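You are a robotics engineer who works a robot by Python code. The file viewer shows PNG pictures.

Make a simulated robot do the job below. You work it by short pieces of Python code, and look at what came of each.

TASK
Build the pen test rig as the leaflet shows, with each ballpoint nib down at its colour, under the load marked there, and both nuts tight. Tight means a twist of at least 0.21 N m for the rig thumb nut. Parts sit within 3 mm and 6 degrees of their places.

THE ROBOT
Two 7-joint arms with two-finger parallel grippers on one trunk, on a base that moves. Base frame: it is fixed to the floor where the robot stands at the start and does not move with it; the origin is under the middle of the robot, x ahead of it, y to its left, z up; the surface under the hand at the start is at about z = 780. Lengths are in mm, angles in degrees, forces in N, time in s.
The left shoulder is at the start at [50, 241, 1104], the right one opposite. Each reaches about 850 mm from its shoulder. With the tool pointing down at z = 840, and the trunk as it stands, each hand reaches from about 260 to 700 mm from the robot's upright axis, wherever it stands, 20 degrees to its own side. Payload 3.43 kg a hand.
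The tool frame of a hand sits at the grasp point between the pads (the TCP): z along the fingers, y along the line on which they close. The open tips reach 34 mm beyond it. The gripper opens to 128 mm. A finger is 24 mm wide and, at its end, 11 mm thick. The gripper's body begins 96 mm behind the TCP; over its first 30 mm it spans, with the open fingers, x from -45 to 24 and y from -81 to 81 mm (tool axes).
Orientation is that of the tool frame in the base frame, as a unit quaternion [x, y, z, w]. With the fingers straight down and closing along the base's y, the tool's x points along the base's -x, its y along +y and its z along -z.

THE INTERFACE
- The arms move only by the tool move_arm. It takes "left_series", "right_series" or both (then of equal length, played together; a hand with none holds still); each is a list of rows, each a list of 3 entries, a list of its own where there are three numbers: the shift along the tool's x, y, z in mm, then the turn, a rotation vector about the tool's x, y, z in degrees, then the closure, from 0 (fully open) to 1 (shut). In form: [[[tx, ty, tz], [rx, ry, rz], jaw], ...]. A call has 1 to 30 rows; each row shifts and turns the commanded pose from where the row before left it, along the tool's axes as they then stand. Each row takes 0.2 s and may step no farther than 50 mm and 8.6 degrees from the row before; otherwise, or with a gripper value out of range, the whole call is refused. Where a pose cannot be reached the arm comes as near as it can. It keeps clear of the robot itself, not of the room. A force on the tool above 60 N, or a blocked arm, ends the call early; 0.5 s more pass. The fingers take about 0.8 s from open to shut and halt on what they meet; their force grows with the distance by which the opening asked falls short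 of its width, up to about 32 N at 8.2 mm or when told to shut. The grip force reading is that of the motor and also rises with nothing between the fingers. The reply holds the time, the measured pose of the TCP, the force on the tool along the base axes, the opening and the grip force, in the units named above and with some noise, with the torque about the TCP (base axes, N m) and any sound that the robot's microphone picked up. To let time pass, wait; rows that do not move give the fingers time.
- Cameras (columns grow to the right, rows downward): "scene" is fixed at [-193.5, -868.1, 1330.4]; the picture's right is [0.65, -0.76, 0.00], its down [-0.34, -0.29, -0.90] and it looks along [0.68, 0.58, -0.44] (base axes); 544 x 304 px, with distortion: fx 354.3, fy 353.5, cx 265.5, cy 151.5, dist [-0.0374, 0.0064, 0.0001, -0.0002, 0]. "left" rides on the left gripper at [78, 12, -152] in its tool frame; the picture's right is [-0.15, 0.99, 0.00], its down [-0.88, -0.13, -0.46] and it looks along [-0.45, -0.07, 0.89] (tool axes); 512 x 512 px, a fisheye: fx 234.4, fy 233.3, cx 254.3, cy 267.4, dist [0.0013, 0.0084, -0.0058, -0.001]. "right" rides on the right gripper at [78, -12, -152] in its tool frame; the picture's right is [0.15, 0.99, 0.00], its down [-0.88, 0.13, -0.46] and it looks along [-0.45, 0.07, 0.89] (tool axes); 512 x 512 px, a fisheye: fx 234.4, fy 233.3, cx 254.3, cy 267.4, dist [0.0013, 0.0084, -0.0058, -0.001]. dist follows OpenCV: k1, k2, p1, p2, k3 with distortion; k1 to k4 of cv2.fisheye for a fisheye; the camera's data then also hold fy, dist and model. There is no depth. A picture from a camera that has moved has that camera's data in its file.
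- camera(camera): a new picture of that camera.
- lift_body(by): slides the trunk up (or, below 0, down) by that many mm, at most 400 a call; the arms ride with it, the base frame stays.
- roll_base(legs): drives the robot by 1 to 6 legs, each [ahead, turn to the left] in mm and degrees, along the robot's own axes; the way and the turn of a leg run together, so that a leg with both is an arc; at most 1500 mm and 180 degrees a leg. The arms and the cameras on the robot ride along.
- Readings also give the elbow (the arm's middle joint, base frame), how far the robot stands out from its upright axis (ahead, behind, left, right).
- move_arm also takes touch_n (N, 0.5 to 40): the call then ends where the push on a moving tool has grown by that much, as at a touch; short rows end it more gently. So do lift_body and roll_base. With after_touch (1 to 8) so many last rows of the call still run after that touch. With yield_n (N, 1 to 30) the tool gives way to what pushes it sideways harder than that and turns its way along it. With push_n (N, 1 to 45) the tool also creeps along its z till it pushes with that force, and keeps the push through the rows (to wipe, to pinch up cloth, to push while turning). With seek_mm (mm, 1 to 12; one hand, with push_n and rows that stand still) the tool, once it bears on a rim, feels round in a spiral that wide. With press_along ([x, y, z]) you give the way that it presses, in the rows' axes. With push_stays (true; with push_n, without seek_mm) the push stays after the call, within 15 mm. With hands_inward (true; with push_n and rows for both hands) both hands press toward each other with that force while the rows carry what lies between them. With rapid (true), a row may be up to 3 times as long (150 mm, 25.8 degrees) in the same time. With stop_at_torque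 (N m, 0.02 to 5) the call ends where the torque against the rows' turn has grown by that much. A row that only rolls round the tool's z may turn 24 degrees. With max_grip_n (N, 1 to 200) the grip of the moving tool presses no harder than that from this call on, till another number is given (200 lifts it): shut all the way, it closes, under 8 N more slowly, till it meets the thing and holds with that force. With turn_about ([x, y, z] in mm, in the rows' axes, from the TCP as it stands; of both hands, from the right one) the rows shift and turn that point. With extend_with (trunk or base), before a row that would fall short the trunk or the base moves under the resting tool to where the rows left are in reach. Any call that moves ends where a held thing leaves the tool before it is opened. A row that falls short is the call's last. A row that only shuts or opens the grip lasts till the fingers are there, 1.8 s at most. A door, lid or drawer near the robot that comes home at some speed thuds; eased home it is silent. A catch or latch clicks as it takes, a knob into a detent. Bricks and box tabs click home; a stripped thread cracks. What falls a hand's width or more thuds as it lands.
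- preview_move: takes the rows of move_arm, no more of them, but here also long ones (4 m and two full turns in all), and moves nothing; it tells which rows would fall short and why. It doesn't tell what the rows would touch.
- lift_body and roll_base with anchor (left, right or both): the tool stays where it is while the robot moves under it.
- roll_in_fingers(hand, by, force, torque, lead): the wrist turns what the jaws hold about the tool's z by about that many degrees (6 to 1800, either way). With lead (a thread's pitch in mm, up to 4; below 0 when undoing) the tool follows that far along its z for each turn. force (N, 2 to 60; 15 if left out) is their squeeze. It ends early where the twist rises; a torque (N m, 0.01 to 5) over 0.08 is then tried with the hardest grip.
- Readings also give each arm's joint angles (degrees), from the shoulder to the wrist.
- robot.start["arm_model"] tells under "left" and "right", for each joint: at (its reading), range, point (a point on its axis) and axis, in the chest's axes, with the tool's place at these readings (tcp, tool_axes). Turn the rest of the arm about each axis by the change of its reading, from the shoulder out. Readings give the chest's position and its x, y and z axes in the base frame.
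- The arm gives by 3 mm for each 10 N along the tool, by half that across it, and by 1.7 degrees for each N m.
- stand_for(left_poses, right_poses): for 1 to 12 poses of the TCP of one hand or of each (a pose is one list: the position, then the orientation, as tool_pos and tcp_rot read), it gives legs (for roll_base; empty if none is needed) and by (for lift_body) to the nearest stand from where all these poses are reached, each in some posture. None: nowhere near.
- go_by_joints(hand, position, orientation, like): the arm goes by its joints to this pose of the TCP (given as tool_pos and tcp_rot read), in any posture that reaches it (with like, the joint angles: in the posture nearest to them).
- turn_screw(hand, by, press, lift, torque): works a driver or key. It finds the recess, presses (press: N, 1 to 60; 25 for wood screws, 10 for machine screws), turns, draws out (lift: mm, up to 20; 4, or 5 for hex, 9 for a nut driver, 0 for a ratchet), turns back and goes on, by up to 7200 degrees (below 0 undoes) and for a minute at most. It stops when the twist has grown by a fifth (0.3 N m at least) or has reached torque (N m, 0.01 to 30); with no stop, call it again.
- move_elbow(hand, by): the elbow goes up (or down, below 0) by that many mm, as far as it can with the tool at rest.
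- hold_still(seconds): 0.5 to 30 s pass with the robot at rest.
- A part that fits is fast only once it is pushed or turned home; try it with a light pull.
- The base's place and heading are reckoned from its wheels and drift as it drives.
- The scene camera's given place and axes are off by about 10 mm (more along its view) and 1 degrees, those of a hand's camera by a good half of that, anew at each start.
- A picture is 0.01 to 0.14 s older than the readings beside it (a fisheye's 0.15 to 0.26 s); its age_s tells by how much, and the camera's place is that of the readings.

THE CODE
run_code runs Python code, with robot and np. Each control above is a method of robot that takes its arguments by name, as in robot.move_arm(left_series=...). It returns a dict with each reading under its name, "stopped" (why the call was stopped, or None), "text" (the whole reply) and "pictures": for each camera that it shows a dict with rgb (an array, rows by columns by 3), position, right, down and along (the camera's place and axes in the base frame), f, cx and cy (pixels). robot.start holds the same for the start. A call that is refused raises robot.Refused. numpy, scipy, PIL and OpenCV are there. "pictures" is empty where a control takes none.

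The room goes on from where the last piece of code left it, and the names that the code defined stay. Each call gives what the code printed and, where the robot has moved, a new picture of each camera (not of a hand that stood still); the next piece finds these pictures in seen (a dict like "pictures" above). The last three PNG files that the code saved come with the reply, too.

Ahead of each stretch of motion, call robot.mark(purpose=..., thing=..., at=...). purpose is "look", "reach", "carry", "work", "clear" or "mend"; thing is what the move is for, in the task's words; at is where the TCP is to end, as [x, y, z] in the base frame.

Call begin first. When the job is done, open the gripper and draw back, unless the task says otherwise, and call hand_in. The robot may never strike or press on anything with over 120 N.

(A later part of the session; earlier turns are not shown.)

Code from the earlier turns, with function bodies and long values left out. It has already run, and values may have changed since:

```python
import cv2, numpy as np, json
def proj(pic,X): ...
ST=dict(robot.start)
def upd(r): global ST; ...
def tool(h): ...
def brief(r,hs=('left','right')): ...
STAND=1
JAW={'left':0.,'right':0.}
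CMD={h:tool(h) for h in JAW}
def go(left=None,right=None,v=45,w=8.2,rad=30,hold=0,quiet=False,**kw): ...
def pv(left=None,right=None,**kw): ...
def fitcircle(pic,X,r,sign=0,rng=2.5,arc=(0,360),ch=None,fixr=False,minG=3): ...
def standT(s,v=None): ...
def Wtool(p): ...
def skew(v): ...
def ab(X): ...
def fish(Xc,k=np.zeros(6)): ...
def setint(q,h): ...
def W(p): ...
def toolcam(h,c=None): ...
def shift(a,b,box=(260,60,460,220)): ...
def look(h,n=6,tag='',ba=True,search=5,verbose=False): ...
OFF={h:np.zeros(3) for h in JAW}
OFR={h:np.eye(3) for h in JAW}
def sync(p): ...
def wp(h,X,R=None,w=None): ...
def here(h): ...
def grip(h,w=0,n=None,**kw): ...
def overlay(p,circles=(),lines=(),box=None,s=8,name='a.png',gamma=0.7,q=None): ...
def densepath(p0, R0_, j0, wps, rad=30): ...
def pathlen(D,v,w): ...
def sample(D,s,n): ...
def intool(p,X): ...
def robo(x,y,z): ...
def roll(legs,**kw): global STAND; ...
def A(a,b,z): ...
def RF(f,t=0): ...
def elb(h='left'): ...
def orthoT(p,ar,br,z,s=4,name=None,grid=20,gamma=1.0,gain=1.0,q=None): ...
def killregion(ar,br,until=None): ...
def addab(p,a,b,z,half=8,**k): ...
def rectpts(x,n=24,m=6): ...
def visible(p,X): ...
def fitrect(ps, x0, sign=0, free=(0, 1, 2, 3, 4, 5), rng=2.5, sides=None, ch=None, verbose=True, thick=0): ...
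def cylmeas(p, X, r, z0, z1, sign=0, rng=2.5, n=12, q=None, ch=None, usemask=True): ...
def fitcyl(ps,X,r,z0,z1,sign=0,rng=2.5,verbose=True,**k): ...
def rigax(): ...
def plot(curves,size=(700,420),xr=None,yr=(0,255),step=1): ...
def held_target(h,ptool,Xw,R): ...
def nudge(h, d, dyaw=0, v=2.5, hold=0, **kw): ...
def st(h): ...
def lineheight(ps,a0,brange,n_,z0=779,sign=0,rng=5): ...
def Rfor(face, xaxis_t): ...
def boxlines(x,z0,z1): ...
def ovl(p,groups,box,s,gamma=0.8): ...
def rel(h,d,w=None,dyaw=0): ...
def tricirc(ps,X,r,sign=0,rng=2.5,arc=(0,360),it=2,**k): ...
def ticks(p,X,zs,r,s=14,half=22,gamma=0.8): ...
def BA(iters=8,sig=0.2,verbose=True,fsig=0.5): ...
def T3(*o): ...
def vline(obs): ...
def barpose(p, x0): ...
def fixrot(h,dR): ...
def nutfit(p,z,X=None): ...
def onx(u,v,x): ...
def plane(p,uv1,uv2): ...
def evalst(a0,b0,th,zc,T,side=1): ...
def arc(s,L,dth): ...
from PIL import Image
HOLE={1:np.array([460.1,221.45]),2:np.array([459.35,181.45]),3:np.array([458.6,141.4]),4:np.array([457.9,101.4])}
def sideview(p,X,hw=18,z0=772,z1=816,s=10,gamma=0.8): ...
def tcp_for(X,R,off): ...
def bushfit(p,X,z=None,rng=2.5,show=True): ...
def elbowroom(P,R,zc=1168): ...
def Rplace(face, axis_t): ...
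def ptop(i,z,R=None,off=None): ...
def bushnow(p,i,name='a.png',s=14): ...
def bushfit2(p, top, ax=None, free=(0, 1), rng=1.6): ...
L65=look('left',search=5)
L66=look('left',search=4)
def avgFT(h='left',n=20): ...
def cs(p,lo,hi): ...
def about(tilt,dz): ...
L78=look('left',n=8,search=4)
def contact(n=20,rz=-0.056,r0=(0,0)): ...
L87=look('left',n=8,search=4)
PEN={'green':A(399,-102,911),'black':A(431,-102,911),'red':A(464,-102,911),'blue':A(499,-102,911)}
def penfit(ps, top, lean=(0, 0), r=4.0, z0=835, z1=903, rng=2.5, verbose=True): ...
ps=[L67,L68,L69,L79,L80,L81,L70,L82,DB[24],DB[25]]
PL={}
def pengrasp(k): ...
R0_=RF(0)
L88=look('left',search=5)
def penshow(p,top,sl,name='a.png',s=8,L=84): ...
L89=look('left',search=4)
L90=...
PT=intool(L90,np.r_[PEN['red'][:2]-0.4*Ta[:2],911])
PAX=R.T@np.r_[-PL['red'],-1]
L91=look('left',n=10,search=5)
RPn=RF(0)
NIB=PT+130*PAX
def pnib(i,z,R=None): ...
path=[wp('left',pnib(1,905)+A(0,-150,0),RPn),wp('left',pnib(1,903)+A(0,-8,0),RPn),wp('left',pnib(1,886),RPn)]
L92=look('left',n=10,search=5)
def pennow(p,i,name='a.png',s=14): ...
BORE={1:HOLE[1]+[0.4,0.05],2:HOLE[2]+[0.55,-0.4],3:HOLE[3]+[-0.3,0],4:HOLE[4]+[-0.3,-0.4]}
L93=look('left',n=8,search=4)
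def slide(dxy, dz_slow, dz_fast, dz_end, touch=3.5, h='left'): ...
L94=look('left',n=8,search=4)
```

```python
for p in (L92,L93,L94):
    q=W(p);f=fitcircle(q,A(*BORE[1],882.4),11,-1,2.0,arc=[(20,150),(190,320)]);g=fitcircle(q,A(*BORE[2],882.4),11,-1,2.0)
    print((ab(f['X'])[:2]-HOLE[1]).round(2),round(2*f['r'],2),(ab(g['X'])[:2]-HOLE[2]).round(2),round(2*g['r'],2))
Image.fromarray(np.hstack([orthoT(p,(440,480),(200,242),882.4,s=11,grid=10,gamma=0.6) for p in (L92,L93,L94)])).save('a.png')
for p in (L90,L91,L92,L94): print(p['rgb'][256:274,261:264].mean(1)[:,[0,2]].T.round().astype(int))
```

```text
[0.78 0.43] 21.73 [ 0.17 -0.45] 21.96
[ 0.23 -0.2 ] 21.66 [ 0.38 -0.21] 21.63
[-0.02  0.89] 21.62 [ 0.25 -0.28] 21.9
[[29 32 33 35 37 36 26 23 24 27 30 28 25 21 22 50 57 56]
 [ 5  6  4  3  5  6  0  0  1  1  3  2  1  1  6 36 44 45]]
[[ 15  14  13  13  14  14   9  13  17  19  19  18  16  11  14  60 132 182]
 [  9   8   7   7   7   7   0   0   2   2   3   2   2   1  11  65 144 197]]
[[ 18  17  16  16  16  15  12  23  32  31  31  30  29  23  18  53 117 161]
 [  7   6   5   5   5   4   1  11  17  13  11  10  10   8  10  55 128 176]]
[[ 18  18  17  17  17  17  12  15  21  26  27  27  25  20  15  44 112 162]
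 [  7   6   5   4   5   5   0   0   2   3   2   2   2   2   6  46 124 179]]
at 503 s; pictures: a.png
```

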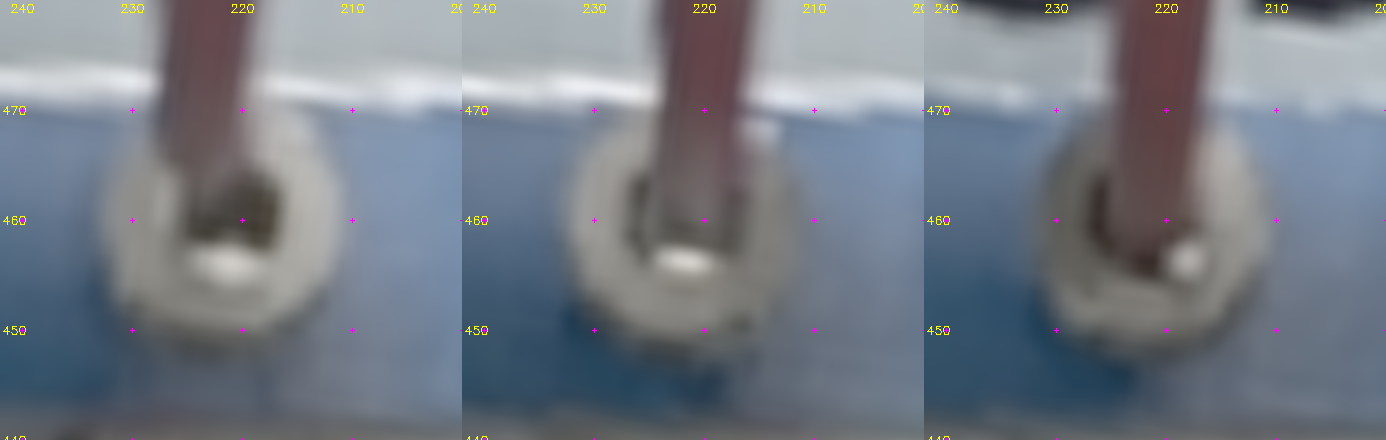

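```python
def feel(d,n=5,hold=3,push=2.0,h='left'):
    p,R=CMD[h];Rs,ts=standT(STAND);z0=ST[h+'_tool_pos'][2]
    rows=[[list(R.T@Rs.T@A(d[0],d[1],0)/n),[0,0,0],JAW[h]]]*n+[[[0,0,0],[0,0,0],JAW[h]]]*hold
    r=upd(robot.move_arm(**{h+'_series':rows},push_n=push));CMD[h]=(tool(h)[0],R);print('sank %.1f'%(z0-r[h+'_tool_pos'][2]));brief(r,(h,));return z0-r[h+'_tool_pos'][2]
feel((1.5,0.3))
L95=look('left',n=8,search=4);sync(L95);st('left');pennow(L95,1)
```

```text
sank 7.3
t 505.3 stopped None | 
 left pos [491.8, 137.6, 991.7] F [0.3, -1.2, -0.2] T [-0.04, 0.04, 0.01] w 6.9 gf 25.8 q [93.4, 57.4, -82.7, 108.0, 94.9, -99.2, 32.9] el [256.0, 322.4, 1178.2]
 left joints allow a turn about the tool's z of: [200.0, -140.0] base [103.9, -198.9, 8.7] chest z 1166.5
pic 113 landmarks 27; pose-prior [ 0.33 -0.09  0.  ] [ 0.03 -0.01 -0.  ]
sync left tool ab [461.44 221.47 992.67] off [0.32 0.05 0.97] [ 0.06  0.09 -0.12]
left z 991.6 meanF [-0.47, 0.19, -0.33] T [0.03, 0.01, 0.0] w 6.9 gf 26.2 stopped None
nib [461.03 221.85 857.24] minus bore [0.53 0.35] lean [0.04 0.16]
at 506 s; pictures: scene, left, a.png
```

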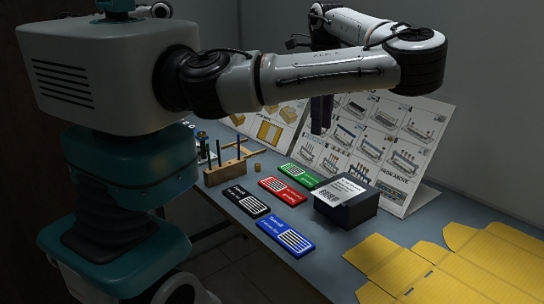

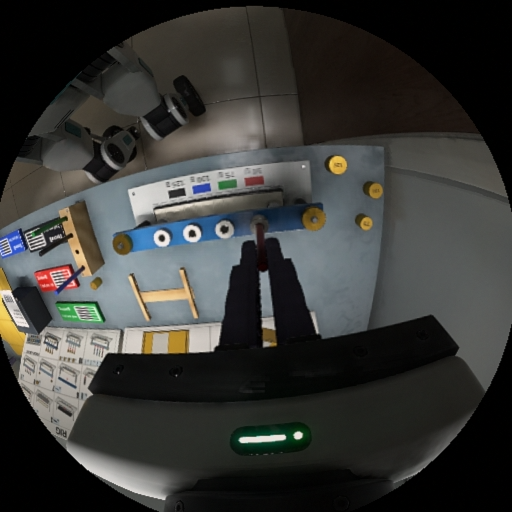

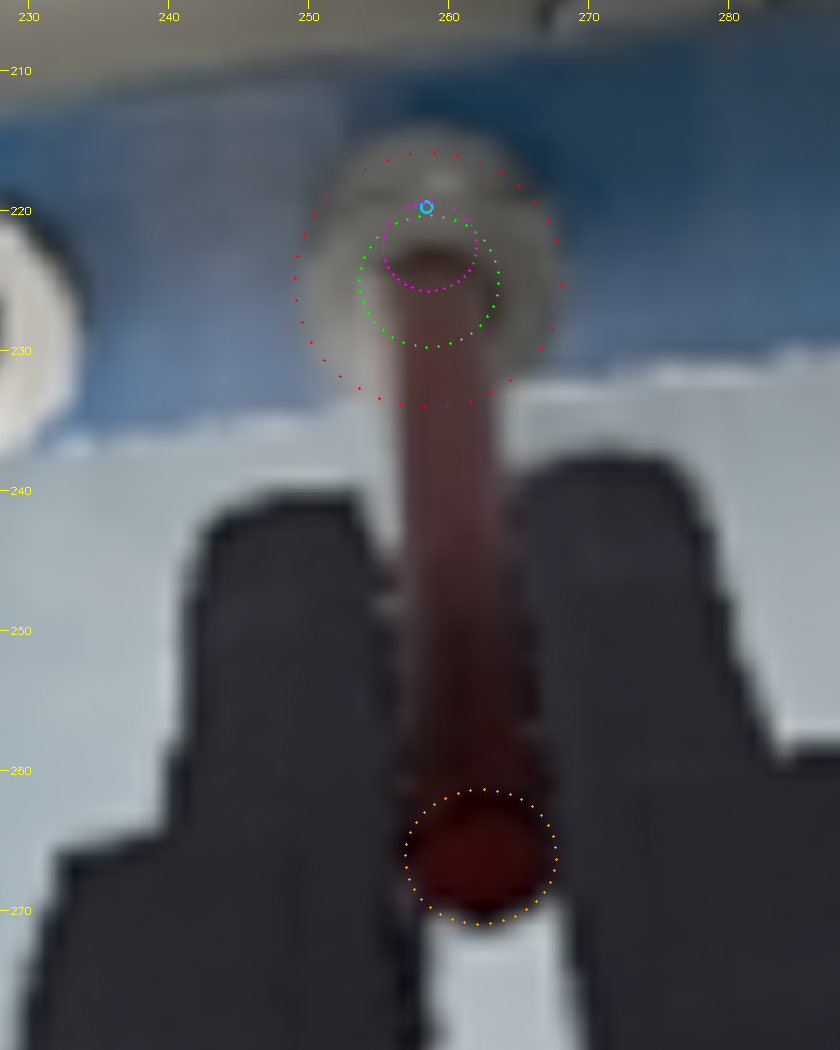

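```python
slide((-0.4,-0.3),2,47,53.5,touch=3)
L96=look('left',n=8,search=4);sync(L96);st('left');pennow(L96,1)
```

```text
16 rows stopped in row 15 (left hand): the force on the tool changed by as much as was asked; the commanded pose now lies on the row's line, as far along as the tool got [490.8, 138.1, 941.2]
pic 114 landmarks 26; pose-prior [ 0.83 -0.24  0.39] [-0.01 -0.04  0.01]
sync left tool ab [461.16 220.74 941.56] off [ 0.89 -1.12  0.36] [ 0.04 -0.02 -0.1 ]
left z 941.2 meanF [-0.01, -0.07, 0.42] T [0.01, 0.02, -0.01] w 6.9 gf 26.4 stopped None
nib [461.01 221.11 806.12] minus bore [ 0.51 -0.39] lean [0.15 0.15]
at 510 s; pictures: scene, left, a.png
```

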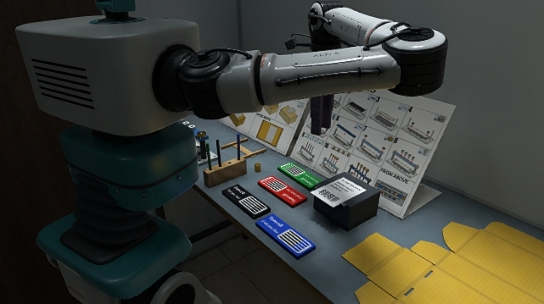

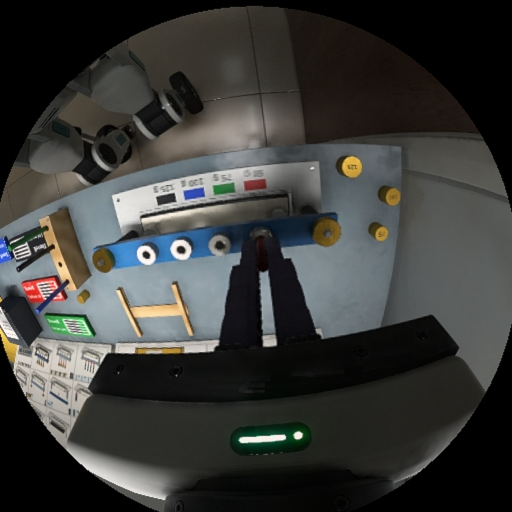

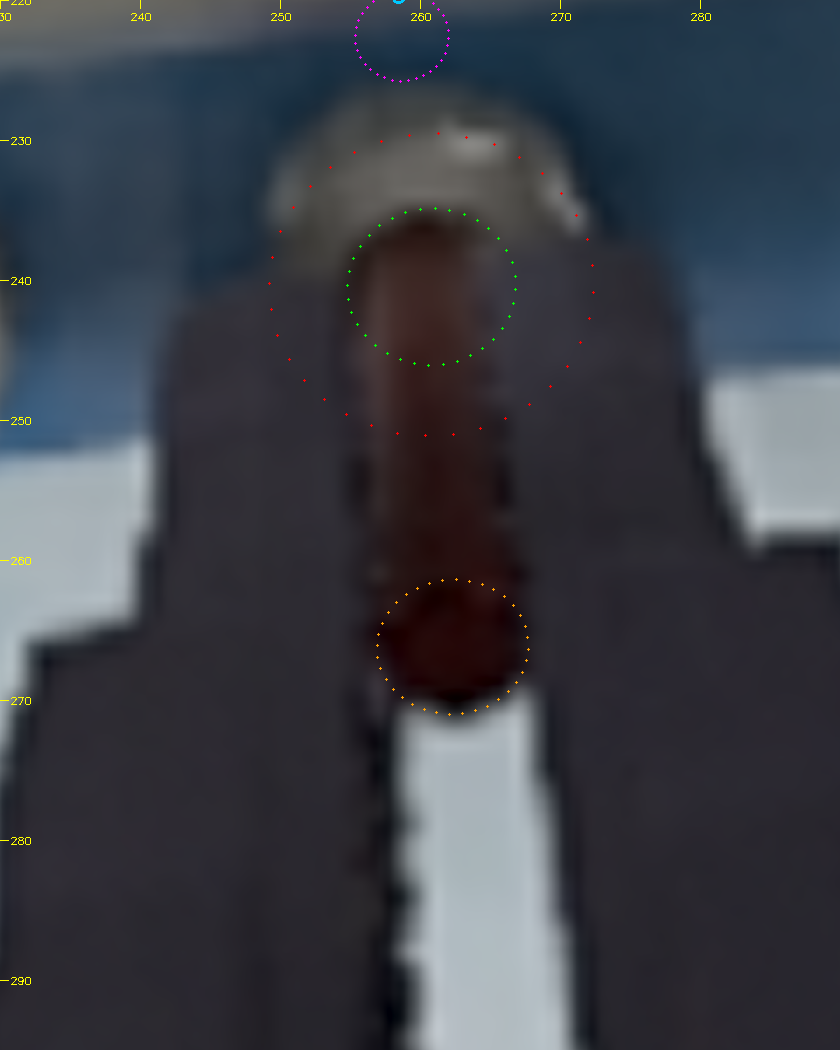

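```python
robot.mark(purpose='clear',thing='red ballpoint',at=list(rel('left',(0,0,45))[0]))
grip('left',20)
L97=look('left',n=8,search=4);f=fitcircle(W(L97),A(*BORE[1],936),3.9,0,2.0);print(ab(f['X']).round(2),2*f['r'])
for k in ('green','black','blue'): print(k,end=' ');PEN[k],PL[k]=penfit(ps+[L88,L89,L91,L92,L93,L94,L96],PEN[k],PL[k],rng=1.5)
for k in ('green','black','blue'):
    for p in (L88,L89,L91): f=fitcircle(W(p),PEN[k],3.9,0,1.5);print(k,ab(f['X']).round(2),round(2*f['r'],2))
OFF['left']=np.array([-0.3,-0.4,-0.2]);OFR['left']=np.eye(3)
G=A(399.2,-100.8,915)
path=[rel('left',(0,0,50),20),wp('left',A(405,-70,985),R0_,22),wp('left',G+[0,0,52],R0_,22),wp('left',G+[0,0,20],R0_,22)]
pv(left=path+[wp('left',G),wp('left',G+[0,0,70]),wp('left',G+A(5,20,115)),wp('left',A(*HOLE[2],1030)),wp('left',A(*HOLE[2],940))])
```

```text
t 510.6 stopped None | 
 left pos [490.8, 138.1, 941.2] F [0.1, 0.7, -0.1] T [-0.02, 0.04, 0.01] w 20.2 gf 0.0 q [87.5, 58.1, -84.8, 109.3, 89.7, -93.4, 32.9] el [256.8, 324.9, 1159.4]
 left joints allow a turn about the tool's z of: [200.0, -140.0] base [103.9, -198.9, 8.7] chest z 1166.5
pic 115 landmarks 26; pose-prior [ 0.81 -0.21  0.4 ] [-0.02 -0.04  0.01]
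[459.56 222.39 936.  ] 8.351828598477692
green top [ 398.99 -100.04  911.  ] lean deg [-0.28  0.72] d 8.05 [(85, 18, 0.05), (86, 18, 0.03), (87, 18, -0.12), (100, 2, -0.11), (110, 12, -0.14), (111, 15, 0.01), (112, 12, 0.19), (114, 18, 0.19)]
black top [ 430.18 -100.71  911.  ] lean deg [-0.85  0.78] d 7.82 [(24, 1, -0.02), (25, 1, -0.02), (85, 18, -0.11), (86, 18, -0.07), (87, 18, -0.09), (88, 4, -0.22), (97, 17, 0.05), (98, 17, 0.46), (99, 17, 0.31), (100, 8, 0.06), (106, 13, -0.1), (107, 14, -0.29), (109, 18, -0.43), (110, 16, 0.36), (111, 14, 0.32), (112, 16, 0.32), (114, 17, 0.49)]
blue top [ 498.16 -105.08  911.  ] lean deg [ 1.09 -0.27] d 7.86 [(24, 12, -0.06), (25, 12, -0.05), (85, 16, 0.13), (86, 10, -0.1), (87, 9, -0.22), (88, 8, -0.09), (97, 10, -0.08), (98, 8, 0.21), (99, 7, 0.08), (100, 12, 0.14), (106, 18, -0.44), (107, 15, -0.22), (109, 3, -0.47), (110, 18, 0.07), (111, 17, 0.21), (112, 16, 0.05), (114, 16, 0.21)]
green [ 398.97 -100.09  911.  ] 5.6
green [ 399.04 -100.13  911.  ] 5.52
green [ 398.76 -100.19  911.  ] 4.96
black [ 430.87 -101.17  911.  ] 8.31
black [ 431.11 -100.98  911.  ] 8.39
black [ 431.74 -101.35  911.  ] 7.43
blue [ 498.96 -105.58  911.  ] 8.26
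blue [ 499.4  -105.41  911.  ] 7.45
blue [ 498.13 -105.16  911.  ] 5.06
every row is in reach
at 511 s; pictures: scene, left
```

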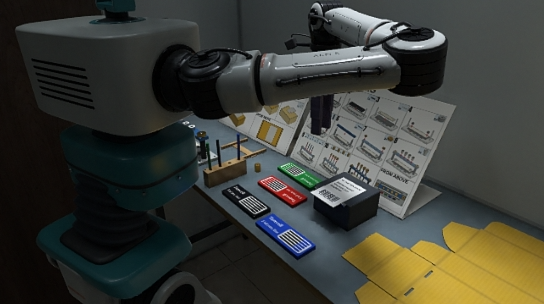

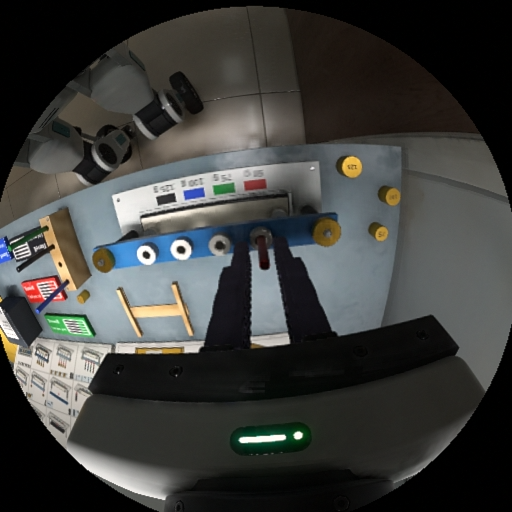

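```python
G=A(399.1,-100.8,915)
path=[rel('left',(0,0,58),20),wp('left',A(405,-75,988),R0_,22),wp('left',G+[0,0,52],R0_,22),wp('left',G+[0,0,20],R0_,22)]
robot.mark(purpose='reach',thing='green ballpoint',at=list(wp('left',G)[0]))
go(left=path,v=32,rad=15);elb()
L98=look('left',search=5);sync(L98)
f=fitcircle(W(L98),PEN['green'],3.9,0,2.0);print(ab(f['X']).round(2),2*f['r'],intool(L98,f['X']).round(2));penshow(L98,PEN['green'],PL['green'])
```

```text
left err [ 0.12  1.6  -1.8 ] [ 0.    0.   -0.05] rows 15
t 514.5 stopped None | 
 left pos [376.7, -167.5, 933.4] F [0.8, 0.3, -1.3] T [-0.03, 0.01, 0.03] w 22.5 gf 0.1 q [90.6, 10.5, -90.0, 120.6, 90.6, -89.8, 91.5] el [415.7, 128.5, 1173.2]
 left joints allow a turn about the tool's z of: [260.0, -80.0] base [103.9, -198.9, 8.7] chest z 1168.5
elbow ab [ 388.  200. 1173.]
pic 116 landmarks 44; pose-prior [0.33 0.23 0.48] [-0.05 -0.05 -0.03]
sync left tool ab [399.85 -99.25 934.56] off [ 0.71  1.   -0.64] [-0.11  0.06 -0.17]
[399.72 -99.91 911.  ] 7.770948697610875 [ 0.11 -0.61 23.56]
at 515 s; pictures: scene, left, a.png
```

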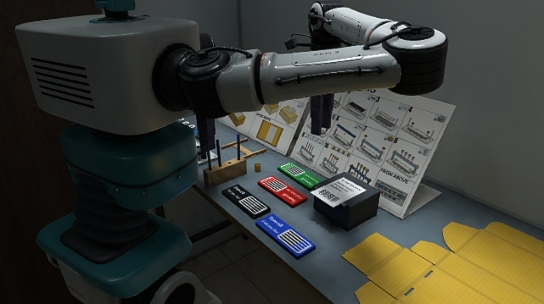

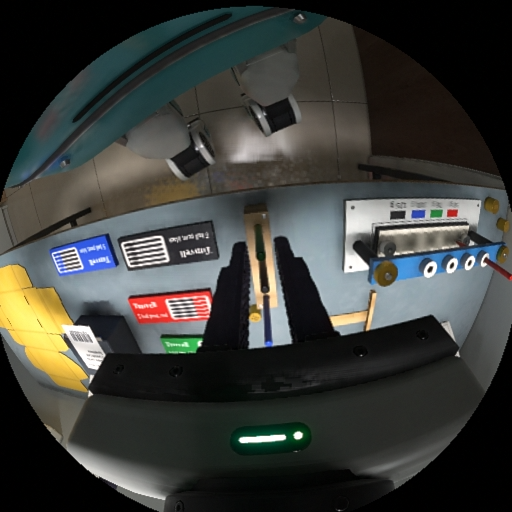

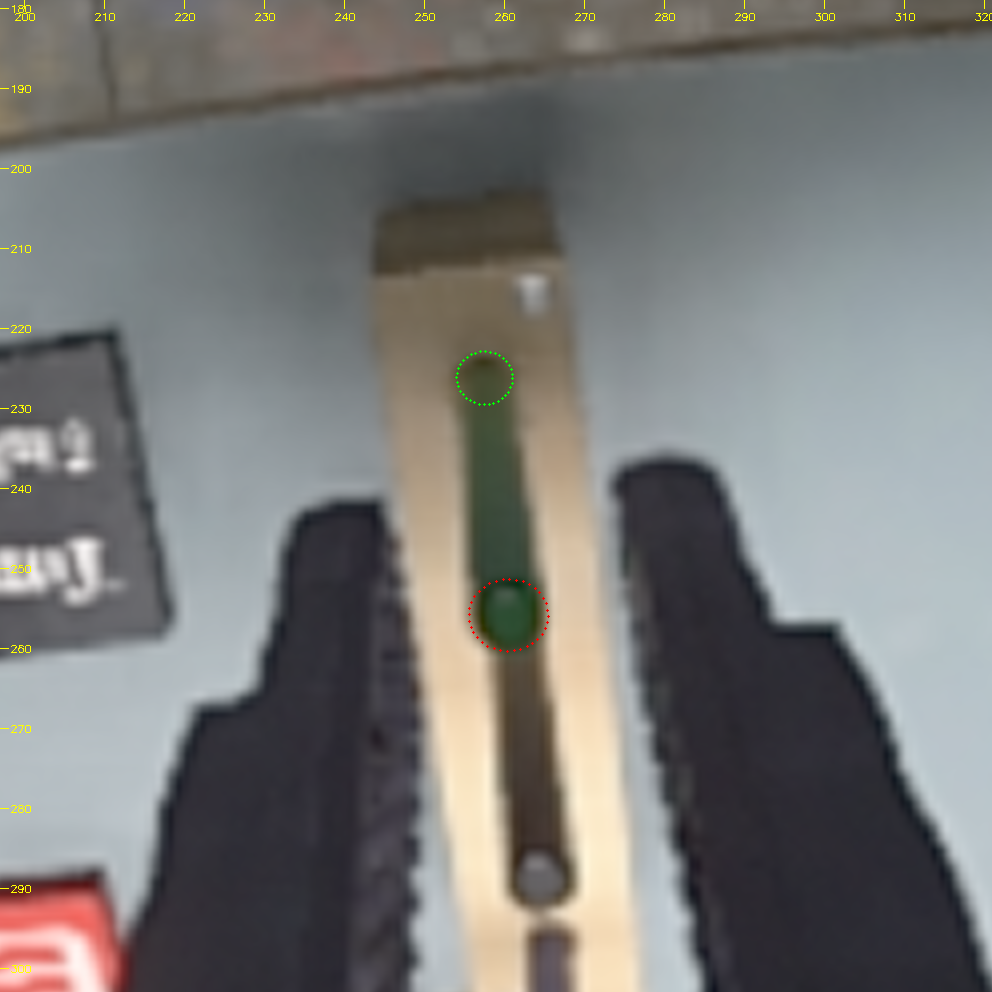

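```python
def takepen(k,G):
    global PT,PAX,NIB
    go(left=[wp('left',G,R0_,22)],v=8,touch_n=4,quiet=True)
    p=look('left',search=4);sync(p);y=intool(p,np.r_[PEN[k][:2]-PL[k]*50,861]);print(y.round(2),ST['stopped'])
    assert abs(y[1])<1.6 and not ST['stopped']
    grip('left',0,15);p=look('left',n=10,search=4);st('left');t,R=Wtool(p)
    PT=intool(p,PEN[k]);PT[1]=0;PAX=R.T@np.r_[-PL[k],-1];PAX[1]=0;NIB=PT+131.5*PAX;print(PT.round(2),NIB.round(2));return p
OFF['left'][1]=0.5;OFF['left'][2]=-0.2
L99=takepen('green',G)
assert 6<ST['left_grip_width']<8.5
OFF['left']=np.array([-0.5,-0.4,1.0]);OFR['left']=np.eye(3)
RPn=Rplace(0,PAX/np.linalg.norm(PAX))
path=[rel('left',(0,0,62)),rel('left',(6,22,120)),wp('left',pnib(2,903)+A(-2,-10,0),RPn),wp('left',pnib(2,886),RPn)]
robot.mark(purpose='carry',thing='green ballpoint',at=list(wp('left',pnib(2,805))[0]))
go(left=path,v=22,rad=12);elb()
L100=look('left',n=10,search=5);sync(L100);pennow(L100,2)
```

```text
pic 117 landmarks 42; pose-prior [ 0.64  0.57 -0.54] [-0.02 -0.01  0.03]
sync left tool ab [ 399.31 -101.03  915.35] off [0.87 0.22 0.15] [-0.19  0.11 -0.33]
[ 0.04  0.44 54.35] None
t 518.0 stopped None | 
 left pos [375.8, -170.2, 916.2] F [-0.1, -0.2, 0.0] T [-0.02, -0.03, -0.01] w 7.7 gf 9.8 q [88.7, 10.3, -92.3, 120.5, 87.7, -88.4, 91.6] el [417.7, 125.4, 1157.9]
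 left joints allow a turn about the tool's z of: [260.0, -80.0] base [103.9, -198.9, 8.7] chest z 1168.5
pic 118 landmarks 44; pose-prior [0.28 0.48 0.07] [ 0.03 -0.04 -0.02]
left z 916.1 meanF [-0.56, -0.24, -0.04] T [-0.04, 0.0, 0.04] w 7.0 gf 26.2 stopped None
[0.13 0.   4.46] [ -0.1    0.   135.96]
left err [-0.34 -0.91  0.94] [-0.03 -0.21 -0.06] rows 20
t 522.9 stopped None | 
 left pos [484.0, 97.5, 1021.9] F [-0.5, 0.2, 0.0] T [0.04, 0.01, -0.03] w 7.0 gf 26.5 q [96.7, 52.6, -81.0, 110.0, 98.8, -101.9, 40.0] el [281.9, 309.4, 1191.4]
 left joints allow a turn about the tool's z of: [210.0, -130.0] base [103.9, -198.9, 8.7] chest z 1164.2
elbow ab [ 225.  355. 1191.]
pic 119 landmarks 26; pose-prior [ 0.87  0.   -0.81] [ 0.05 -0.05 -0.03]
sync left tool ab [ 461.66  180.5  1020.87] off [ 0.97 -1.22 -0.09] [ 0.11 -0.29 -0.12]
nib [462.15 180.86 884.92] minus bore [ 2.25 -0.19] lean [0.26 0.15]
at 523 s; pictures: scene, left, a.png
```

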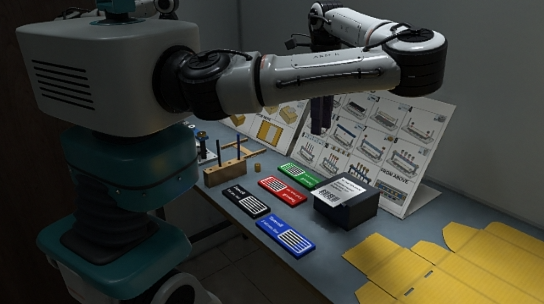

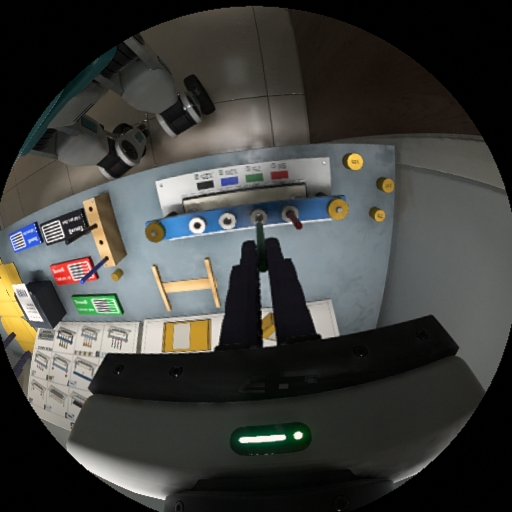

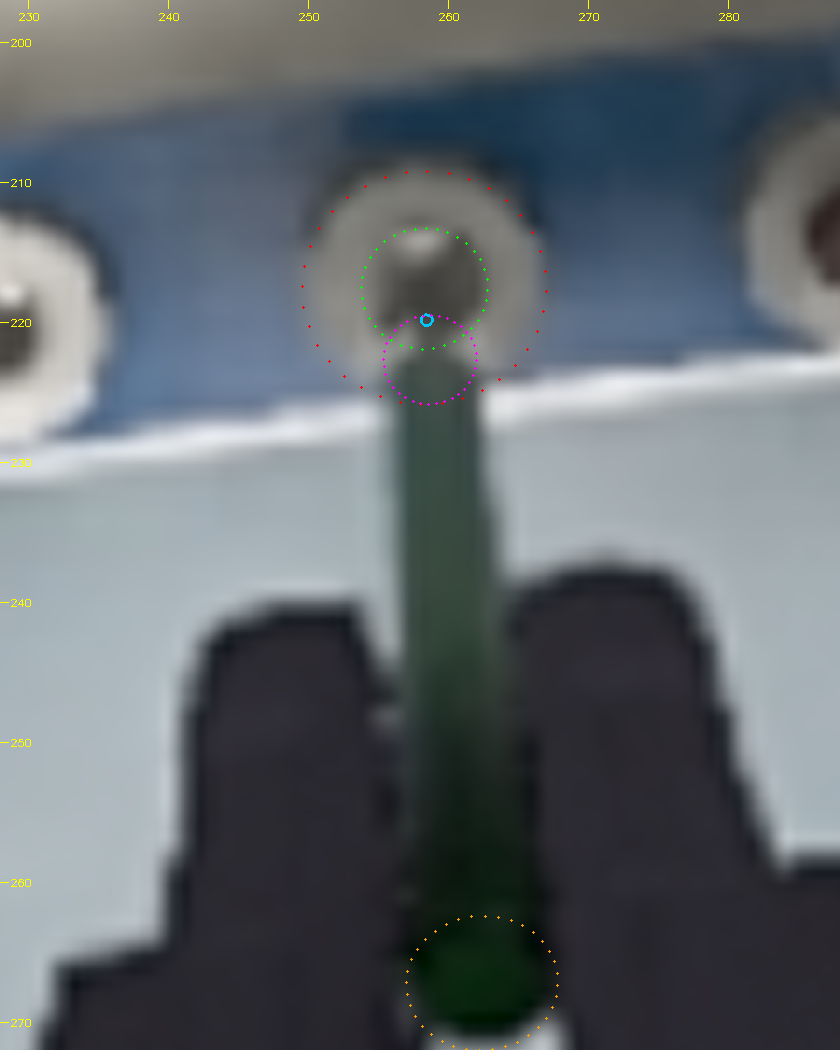

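```python
go(left=[rel('left',(-2.2,0.2,-2.5)),rel('left',(-2.2,0.2,-12))],v=3,rad=1.5,touch_n=3,quiet=True);print(ST['stopped'])
L101=look('left',n=8,search=4);sync(L101);st('left');pennow(L101,2)
```

```text
None
pic 120 landmarks 24; pose-prior [ 0.25  0.4  -0.06] [ 0.04 -0.01 -0.04]
sync left tool ab [ 459.09  181.1  1008.53] off [ 0.65 -0.77 -0.43] [ 0.13 -0.27 -0.12]
left z 1008.1 meanF [-0.06, 0.22, -0.48] T [0.0, -0.02, 0.0] w 7.0 gf 26.1 stopped None
nib [459.53 181.51 872.57] minus bore [-0.37  0.46] lean [0.24 0.17]
at 525 s; pictures: scene, left, a.png
```

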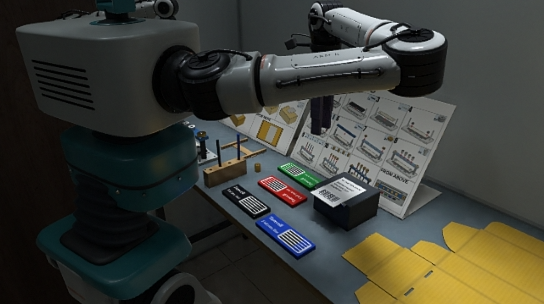

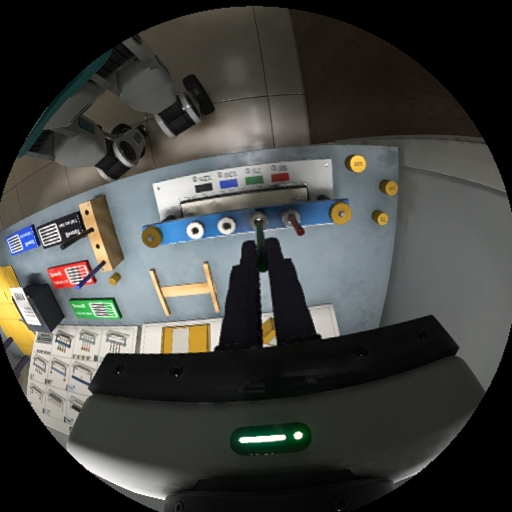

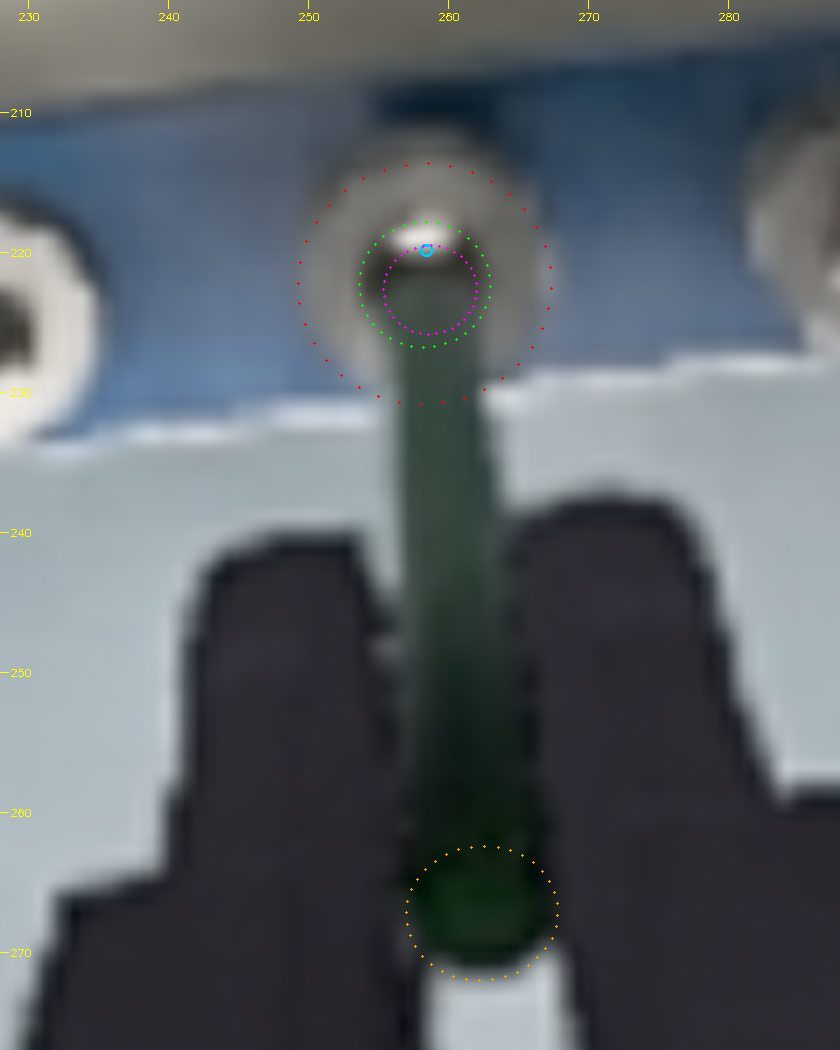

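```python
slide((0.4,-0.5),14,62,68.3,touch=3)
L102=look('left',n=8,search=4);sync(L102);st('left');pennow(L102,2)
```

```text
22 rows None [481.9, 97.4, 940.1]
pic 121 landmarks 23; pose-prior [0.5  0.5  0.74] [ 0.03 -0.01  0.01]
sync left tool ab [458.65 180.82 940.95] off [-0.15 -0.42  0.29] [ 0.11 -0.22 -0.05]
left z 940.1 meanF [-0.05, -0.35, -0.13] T [0.02, 0.04, 0.02] w 7.0 gf 26.0 stopped None
nib [458.99 181.16 804.99] minus bore [-0.91  0.11] lean [0.2  0.14]
at 531 s; pictures: scene, left, a.png
```

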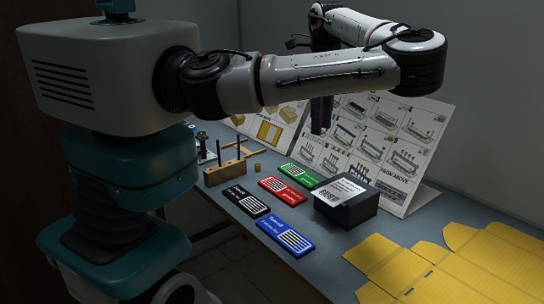

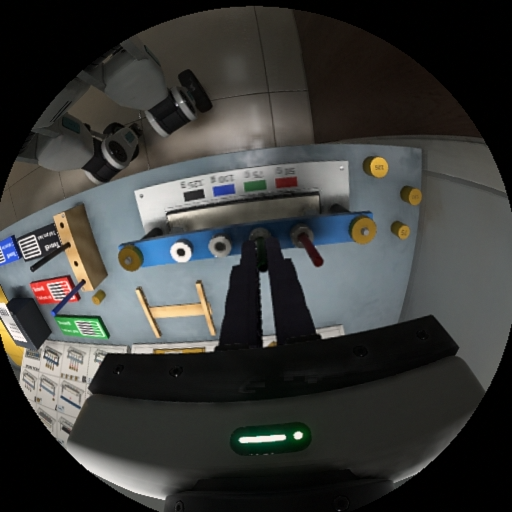

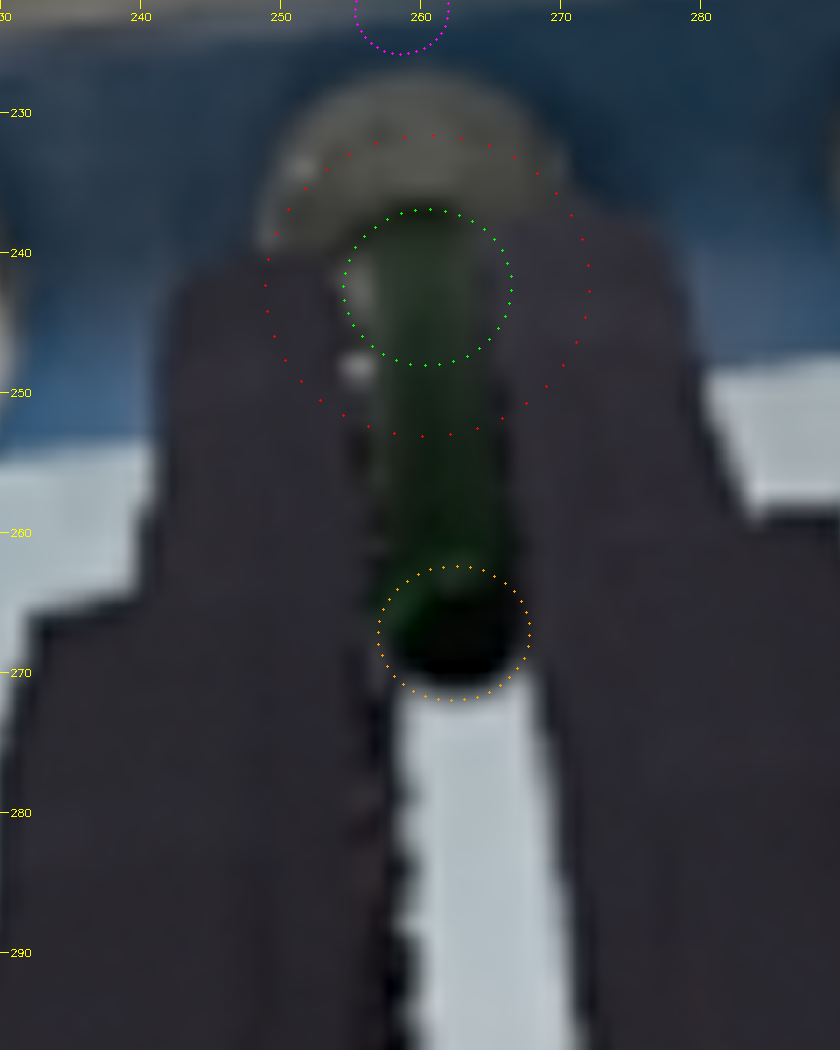

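```python
robot.mark(purpose='clear',thing='green ballpoint',at=list(rel('left',(0,0,45))[0]))
grip('left',19)
OFF['left']=np.array([0.3,0.3,-0.3]);OFR['left']=np.eye(3)
PEN['blue']=A(498.4,-105.3,911);G=A(498.0,-105.1,915)
path=[rel('left',(0,0,58),19),wp('left',A(495,-80,988),R0_,22),wp('left',G+[0,0,52],R0_,22),wp('left',G+[0,0,20],R0_,22)]
robot.mark(purpose='reach',thing='blue ballpoint',at=list(wp('left',G)[0]))
go(left=path,v=32,rad=15);elb()
L103=look('left',search=5);sync(L103)
f=fitcircle(W(L103),PEN['blue'],3.9,0,2.0);print(ab(f['X']).round(2),2*f['r'],intool(L103,f['X']).round(2));penshow(L103,PEN['blue'],PL['blue'])
for k in ('black','blue'): print(k,end=' ');penfit(ps+[L88,L89,L91,L92,L93,L94,L96,L100,L101,L102,L103],PEN[k],PL[k],rng=1.5)
```

```text
t 531.2 stopped None | 
 left pos [481.8, 97.5, 940.2] F [-0.4, 1.0, -0.6] T [-0.01, 0.02, 0.03] w 18.9 gf 0.0 q [87.6, 54.5, -84.8, 113.3, 89.9, -93.5, 40.1] el [277.2, 315.3, 1157.9]
 left joints allow a turn about the tool's z of: [210.0, -130.0] base [103.9, -198.9, 8.7] chest z 1164.2
left err [ 0.2  -1.93  1.9 ] [ 0.1  -0.12 -0.06] rows 13
t 534.3 stopped None | 
 left pos [472.9, -192.7, 937.2] F [0.2, -0.3, -0.6] T [0.0, -0.01, 0.0] w 22.1 gf 0.1 q [89.6, 5.6, -89.3, 98.7, 89.5, -90.7, 74.6] el [424.6, 104.4, 1169.8]
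 left joints allow a turn about the tool's z of: [240.0, -120.0] base [103.9, -198.9, 8.7] chest z 1171.6
elbow ab [ 401.  177. 1170.]
pic 122 landmarks 57; pose-prior [ 0.84  0.33 -0.72] [-0.07 -0.06 -0.01]
sync left tool ab [ 498.18 -107.38  936.59] off [ 0.08 -1.99  1.29] [ 0.01 -0.18 -0.13]
[ 498.55 -105.7   911.  ] 8.071330339363588 [-0.29  1.66 25.6 ]
black top [ 430.69 -100.99  911.  ] lean deg [-0.47  0.53] d 7.76 [(24, 1, 0.04), (25, 1, 0.04), (85, 18, -0.06), (86, 18, -0.09), (87, 18, -0.14), (88, 4, -0.24), (97, 17, 0.19), (98, 17, 0.6), (99, 17, 0.45), (100, 8, -0.08), (106, 12, 0.02), (107, 13, -0.24), (109, 18, -0.39), (110, 16, 0.04), (111, 16, 0.17), (112, 17, 0.08), (114, 18, 0.29), (119, 10, 0.14), (120, 14, -0.02), (121, 18, 0.38)]
blue top [ 498.1  -105.14  911.  ] lean deg [ 1.02 -0.3 ] d 7.80 [(24, 12, -0.09), (25, 12, -0.08), (85, 16, 0.15), (86, 10, -0.1), (87, 10, -0.21), (88, 8, -0.07), (97, 10, -0.03), (98, 7, 0.27), (99, 7, 0.13), (100, 12, 0.15), (106, 18, -0.43), (107, 15, -0.21), (109, 3, -0.46), (110, 18, 0.04), (111, 17, 0.21), (112, 17, 0.08), (114, 16, 0.22), (119, 17, -0.05), (120, 18, -0.09), (121, 17, 0.29), (122, 18, -0.38)]
at 535 s; pictures: scene, left, a.png
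```

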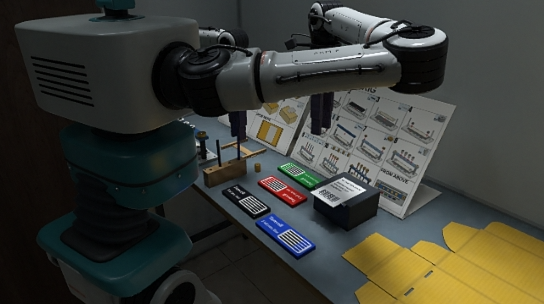

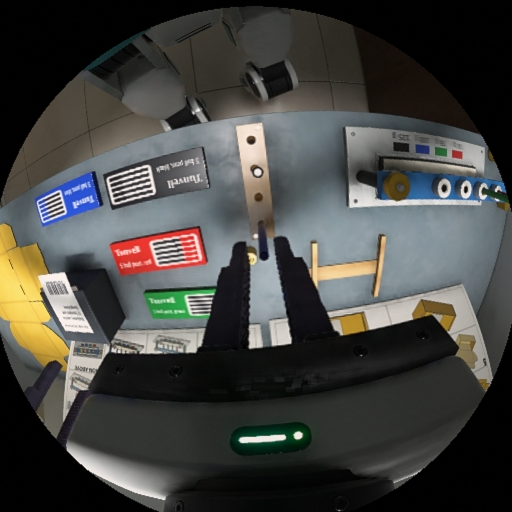

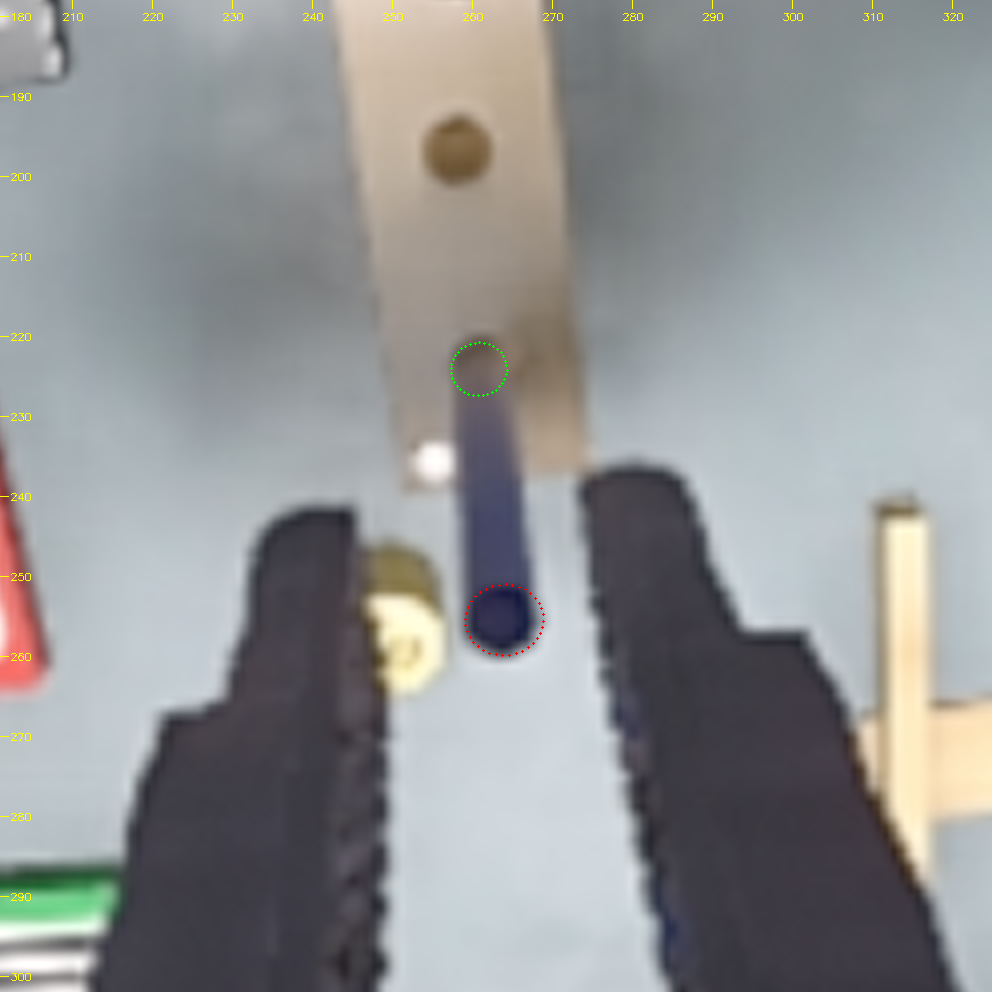

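```python
OFF['left'][1]=-1.3;OFF['left'][2]=0.6
PEN['blue']=A(498.4,-105.6,911);G=A(498.0,-105.3,915)
L104=takepen('blue',G)
assert 6<ST['left_grip_width']<8.5
OFF['left']=np.array([0.3,-0.9,0.3]);OFR['left']=np.eye(3)
RPn=Rplace(0,PAX/np.linalg.norm(PAX))
path=[rel('left',(0,0,62)),rel('left',(-3,22,120)),wp('left',pnib(3,903)+A(1,-10,0),RPn),wp('left',pnib(3,886.5),RPn)]
robot.mark(purpose='carry',thing='blue ballpoint',at=list(wp('left',pnib(3,805))[0]))
go(left=path,v=22,rad=12);elb()
L105=look('left',n=10,search=5);sync(L105);pennow(L105,3)
```

```text
pic 123 landmarks 52; pose-prior [ 0.59 -0.3   0.08] [-0.09 -0.02  0.01]
sync left tool ab [ 499.34 -104.59  914.42] off [ 1.5  -0.82  0.02] [ 0.02 -0.35 -0.24]
[ 2.04 -0.82 53.41] None
t 538.0 stopped None | 
 left pos [473.2, -188.6, 914.8] F [0.2, 0.4, -1.1] T [-0.01, -0.02, 0.0] w 6.9 gf 26.5 q [87.4, 6.2, -91.0, 98.4, 87.4, -89.0, 73.7] el [423.3, 107.0, 1154.4]
 left joints allow a turn about the tool's z of: [240.0, -100.0] base [103.9, -198.9, 8.7] chest z 1171.6
pic 124 landmarks 52; pose-prior [ 0.8  -0.36 -0.15] [-0.04 -0.01  0.1 ]
left z 914.8 meanF [0.0, 0.01, -0.35] T [0.0, 0.01, 0.0] w 6.9 gf 26.8 stopped None
[0.91 0.   3.67] [  3.19   0.   135.17]
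left err [1.89 1.05 0.49] [ 0.34  0.27 -0.05] rows 18
t 542.5 stopped None | 
 left pos [477.8, 61.0, 1021.9] F [-0.4, -0.2, 0.0] T [0.0, 0.01, 0.0] w 6.9 gf 26.3 q [96.9, 48.4, -80.3, 113.1, 99.5, -101.4, 47.4] el [301.3, 292.1, 1194.6]
 left joints allow a turn about the tool's z of: [220.0, -120.0] base [103.9, -198.9, 8.7] chest z 1164.3
elbow ab [ 247.  342. 1195.]
pic 125 landmarks 31; pose-prior [-0.57  0.54 -0.09] [0.08 0.05 0.05]
sync left tool ab [ 459.49  143.02 1021.95] off [0.92 0.62 0.54] [ 0.1   0.04 -0.1 ]
nib [458.51 143.23 886.74] minus bore [0.21 1.83] lean [-0.06  0.09]
at 543 s; pictures: scene, left, a.png
```

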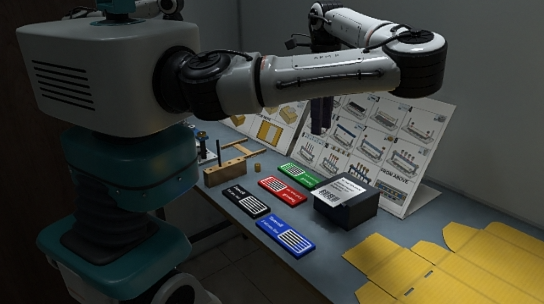

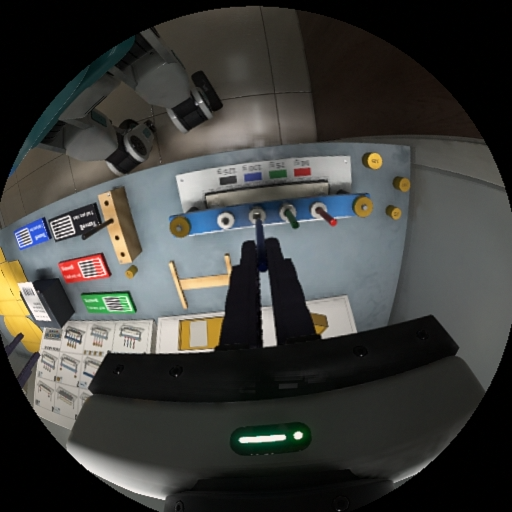

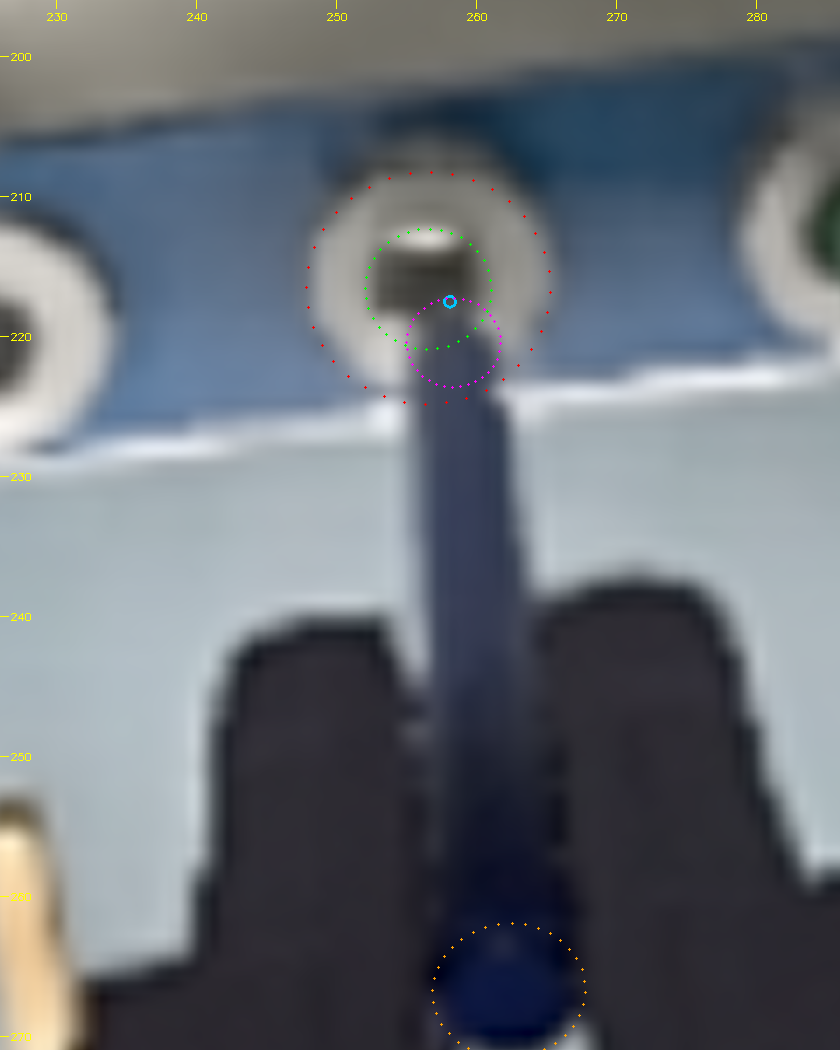

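```python
go(left=[rel('left',(0.2,-1.1,-3.5)),rel('left',(0.2,-1.1,-13.5))],v=3,rad=1.5,touch_n=3,quiet=True);print(ST['stopped'])
L106=look('left',n=8,search=4);sync(L106);st('left');pennow(L106,3)
```

```text
None
pic 126 landmarks 31; pose-prior [0.27 0.61 0.67] [-0.   -0.03  0.08]
sync left tool ab [ 460.01  141.13 1008.71] off [ 1.1  -0.22  0.8 ] [-0.15 -0.07 -0.09]
left z 1008.2 meanF [0.17, 0.25, -0.15] T [0.0, 0.01, 0.0] w 6.9 gf 26.2 stopped None
nib [459.4  140.82 873.5 ] minus bore [ 1.1  -0.58] lean [ 0.1  -0.13]
at 545 s; pictures: scene, left, a.png
```

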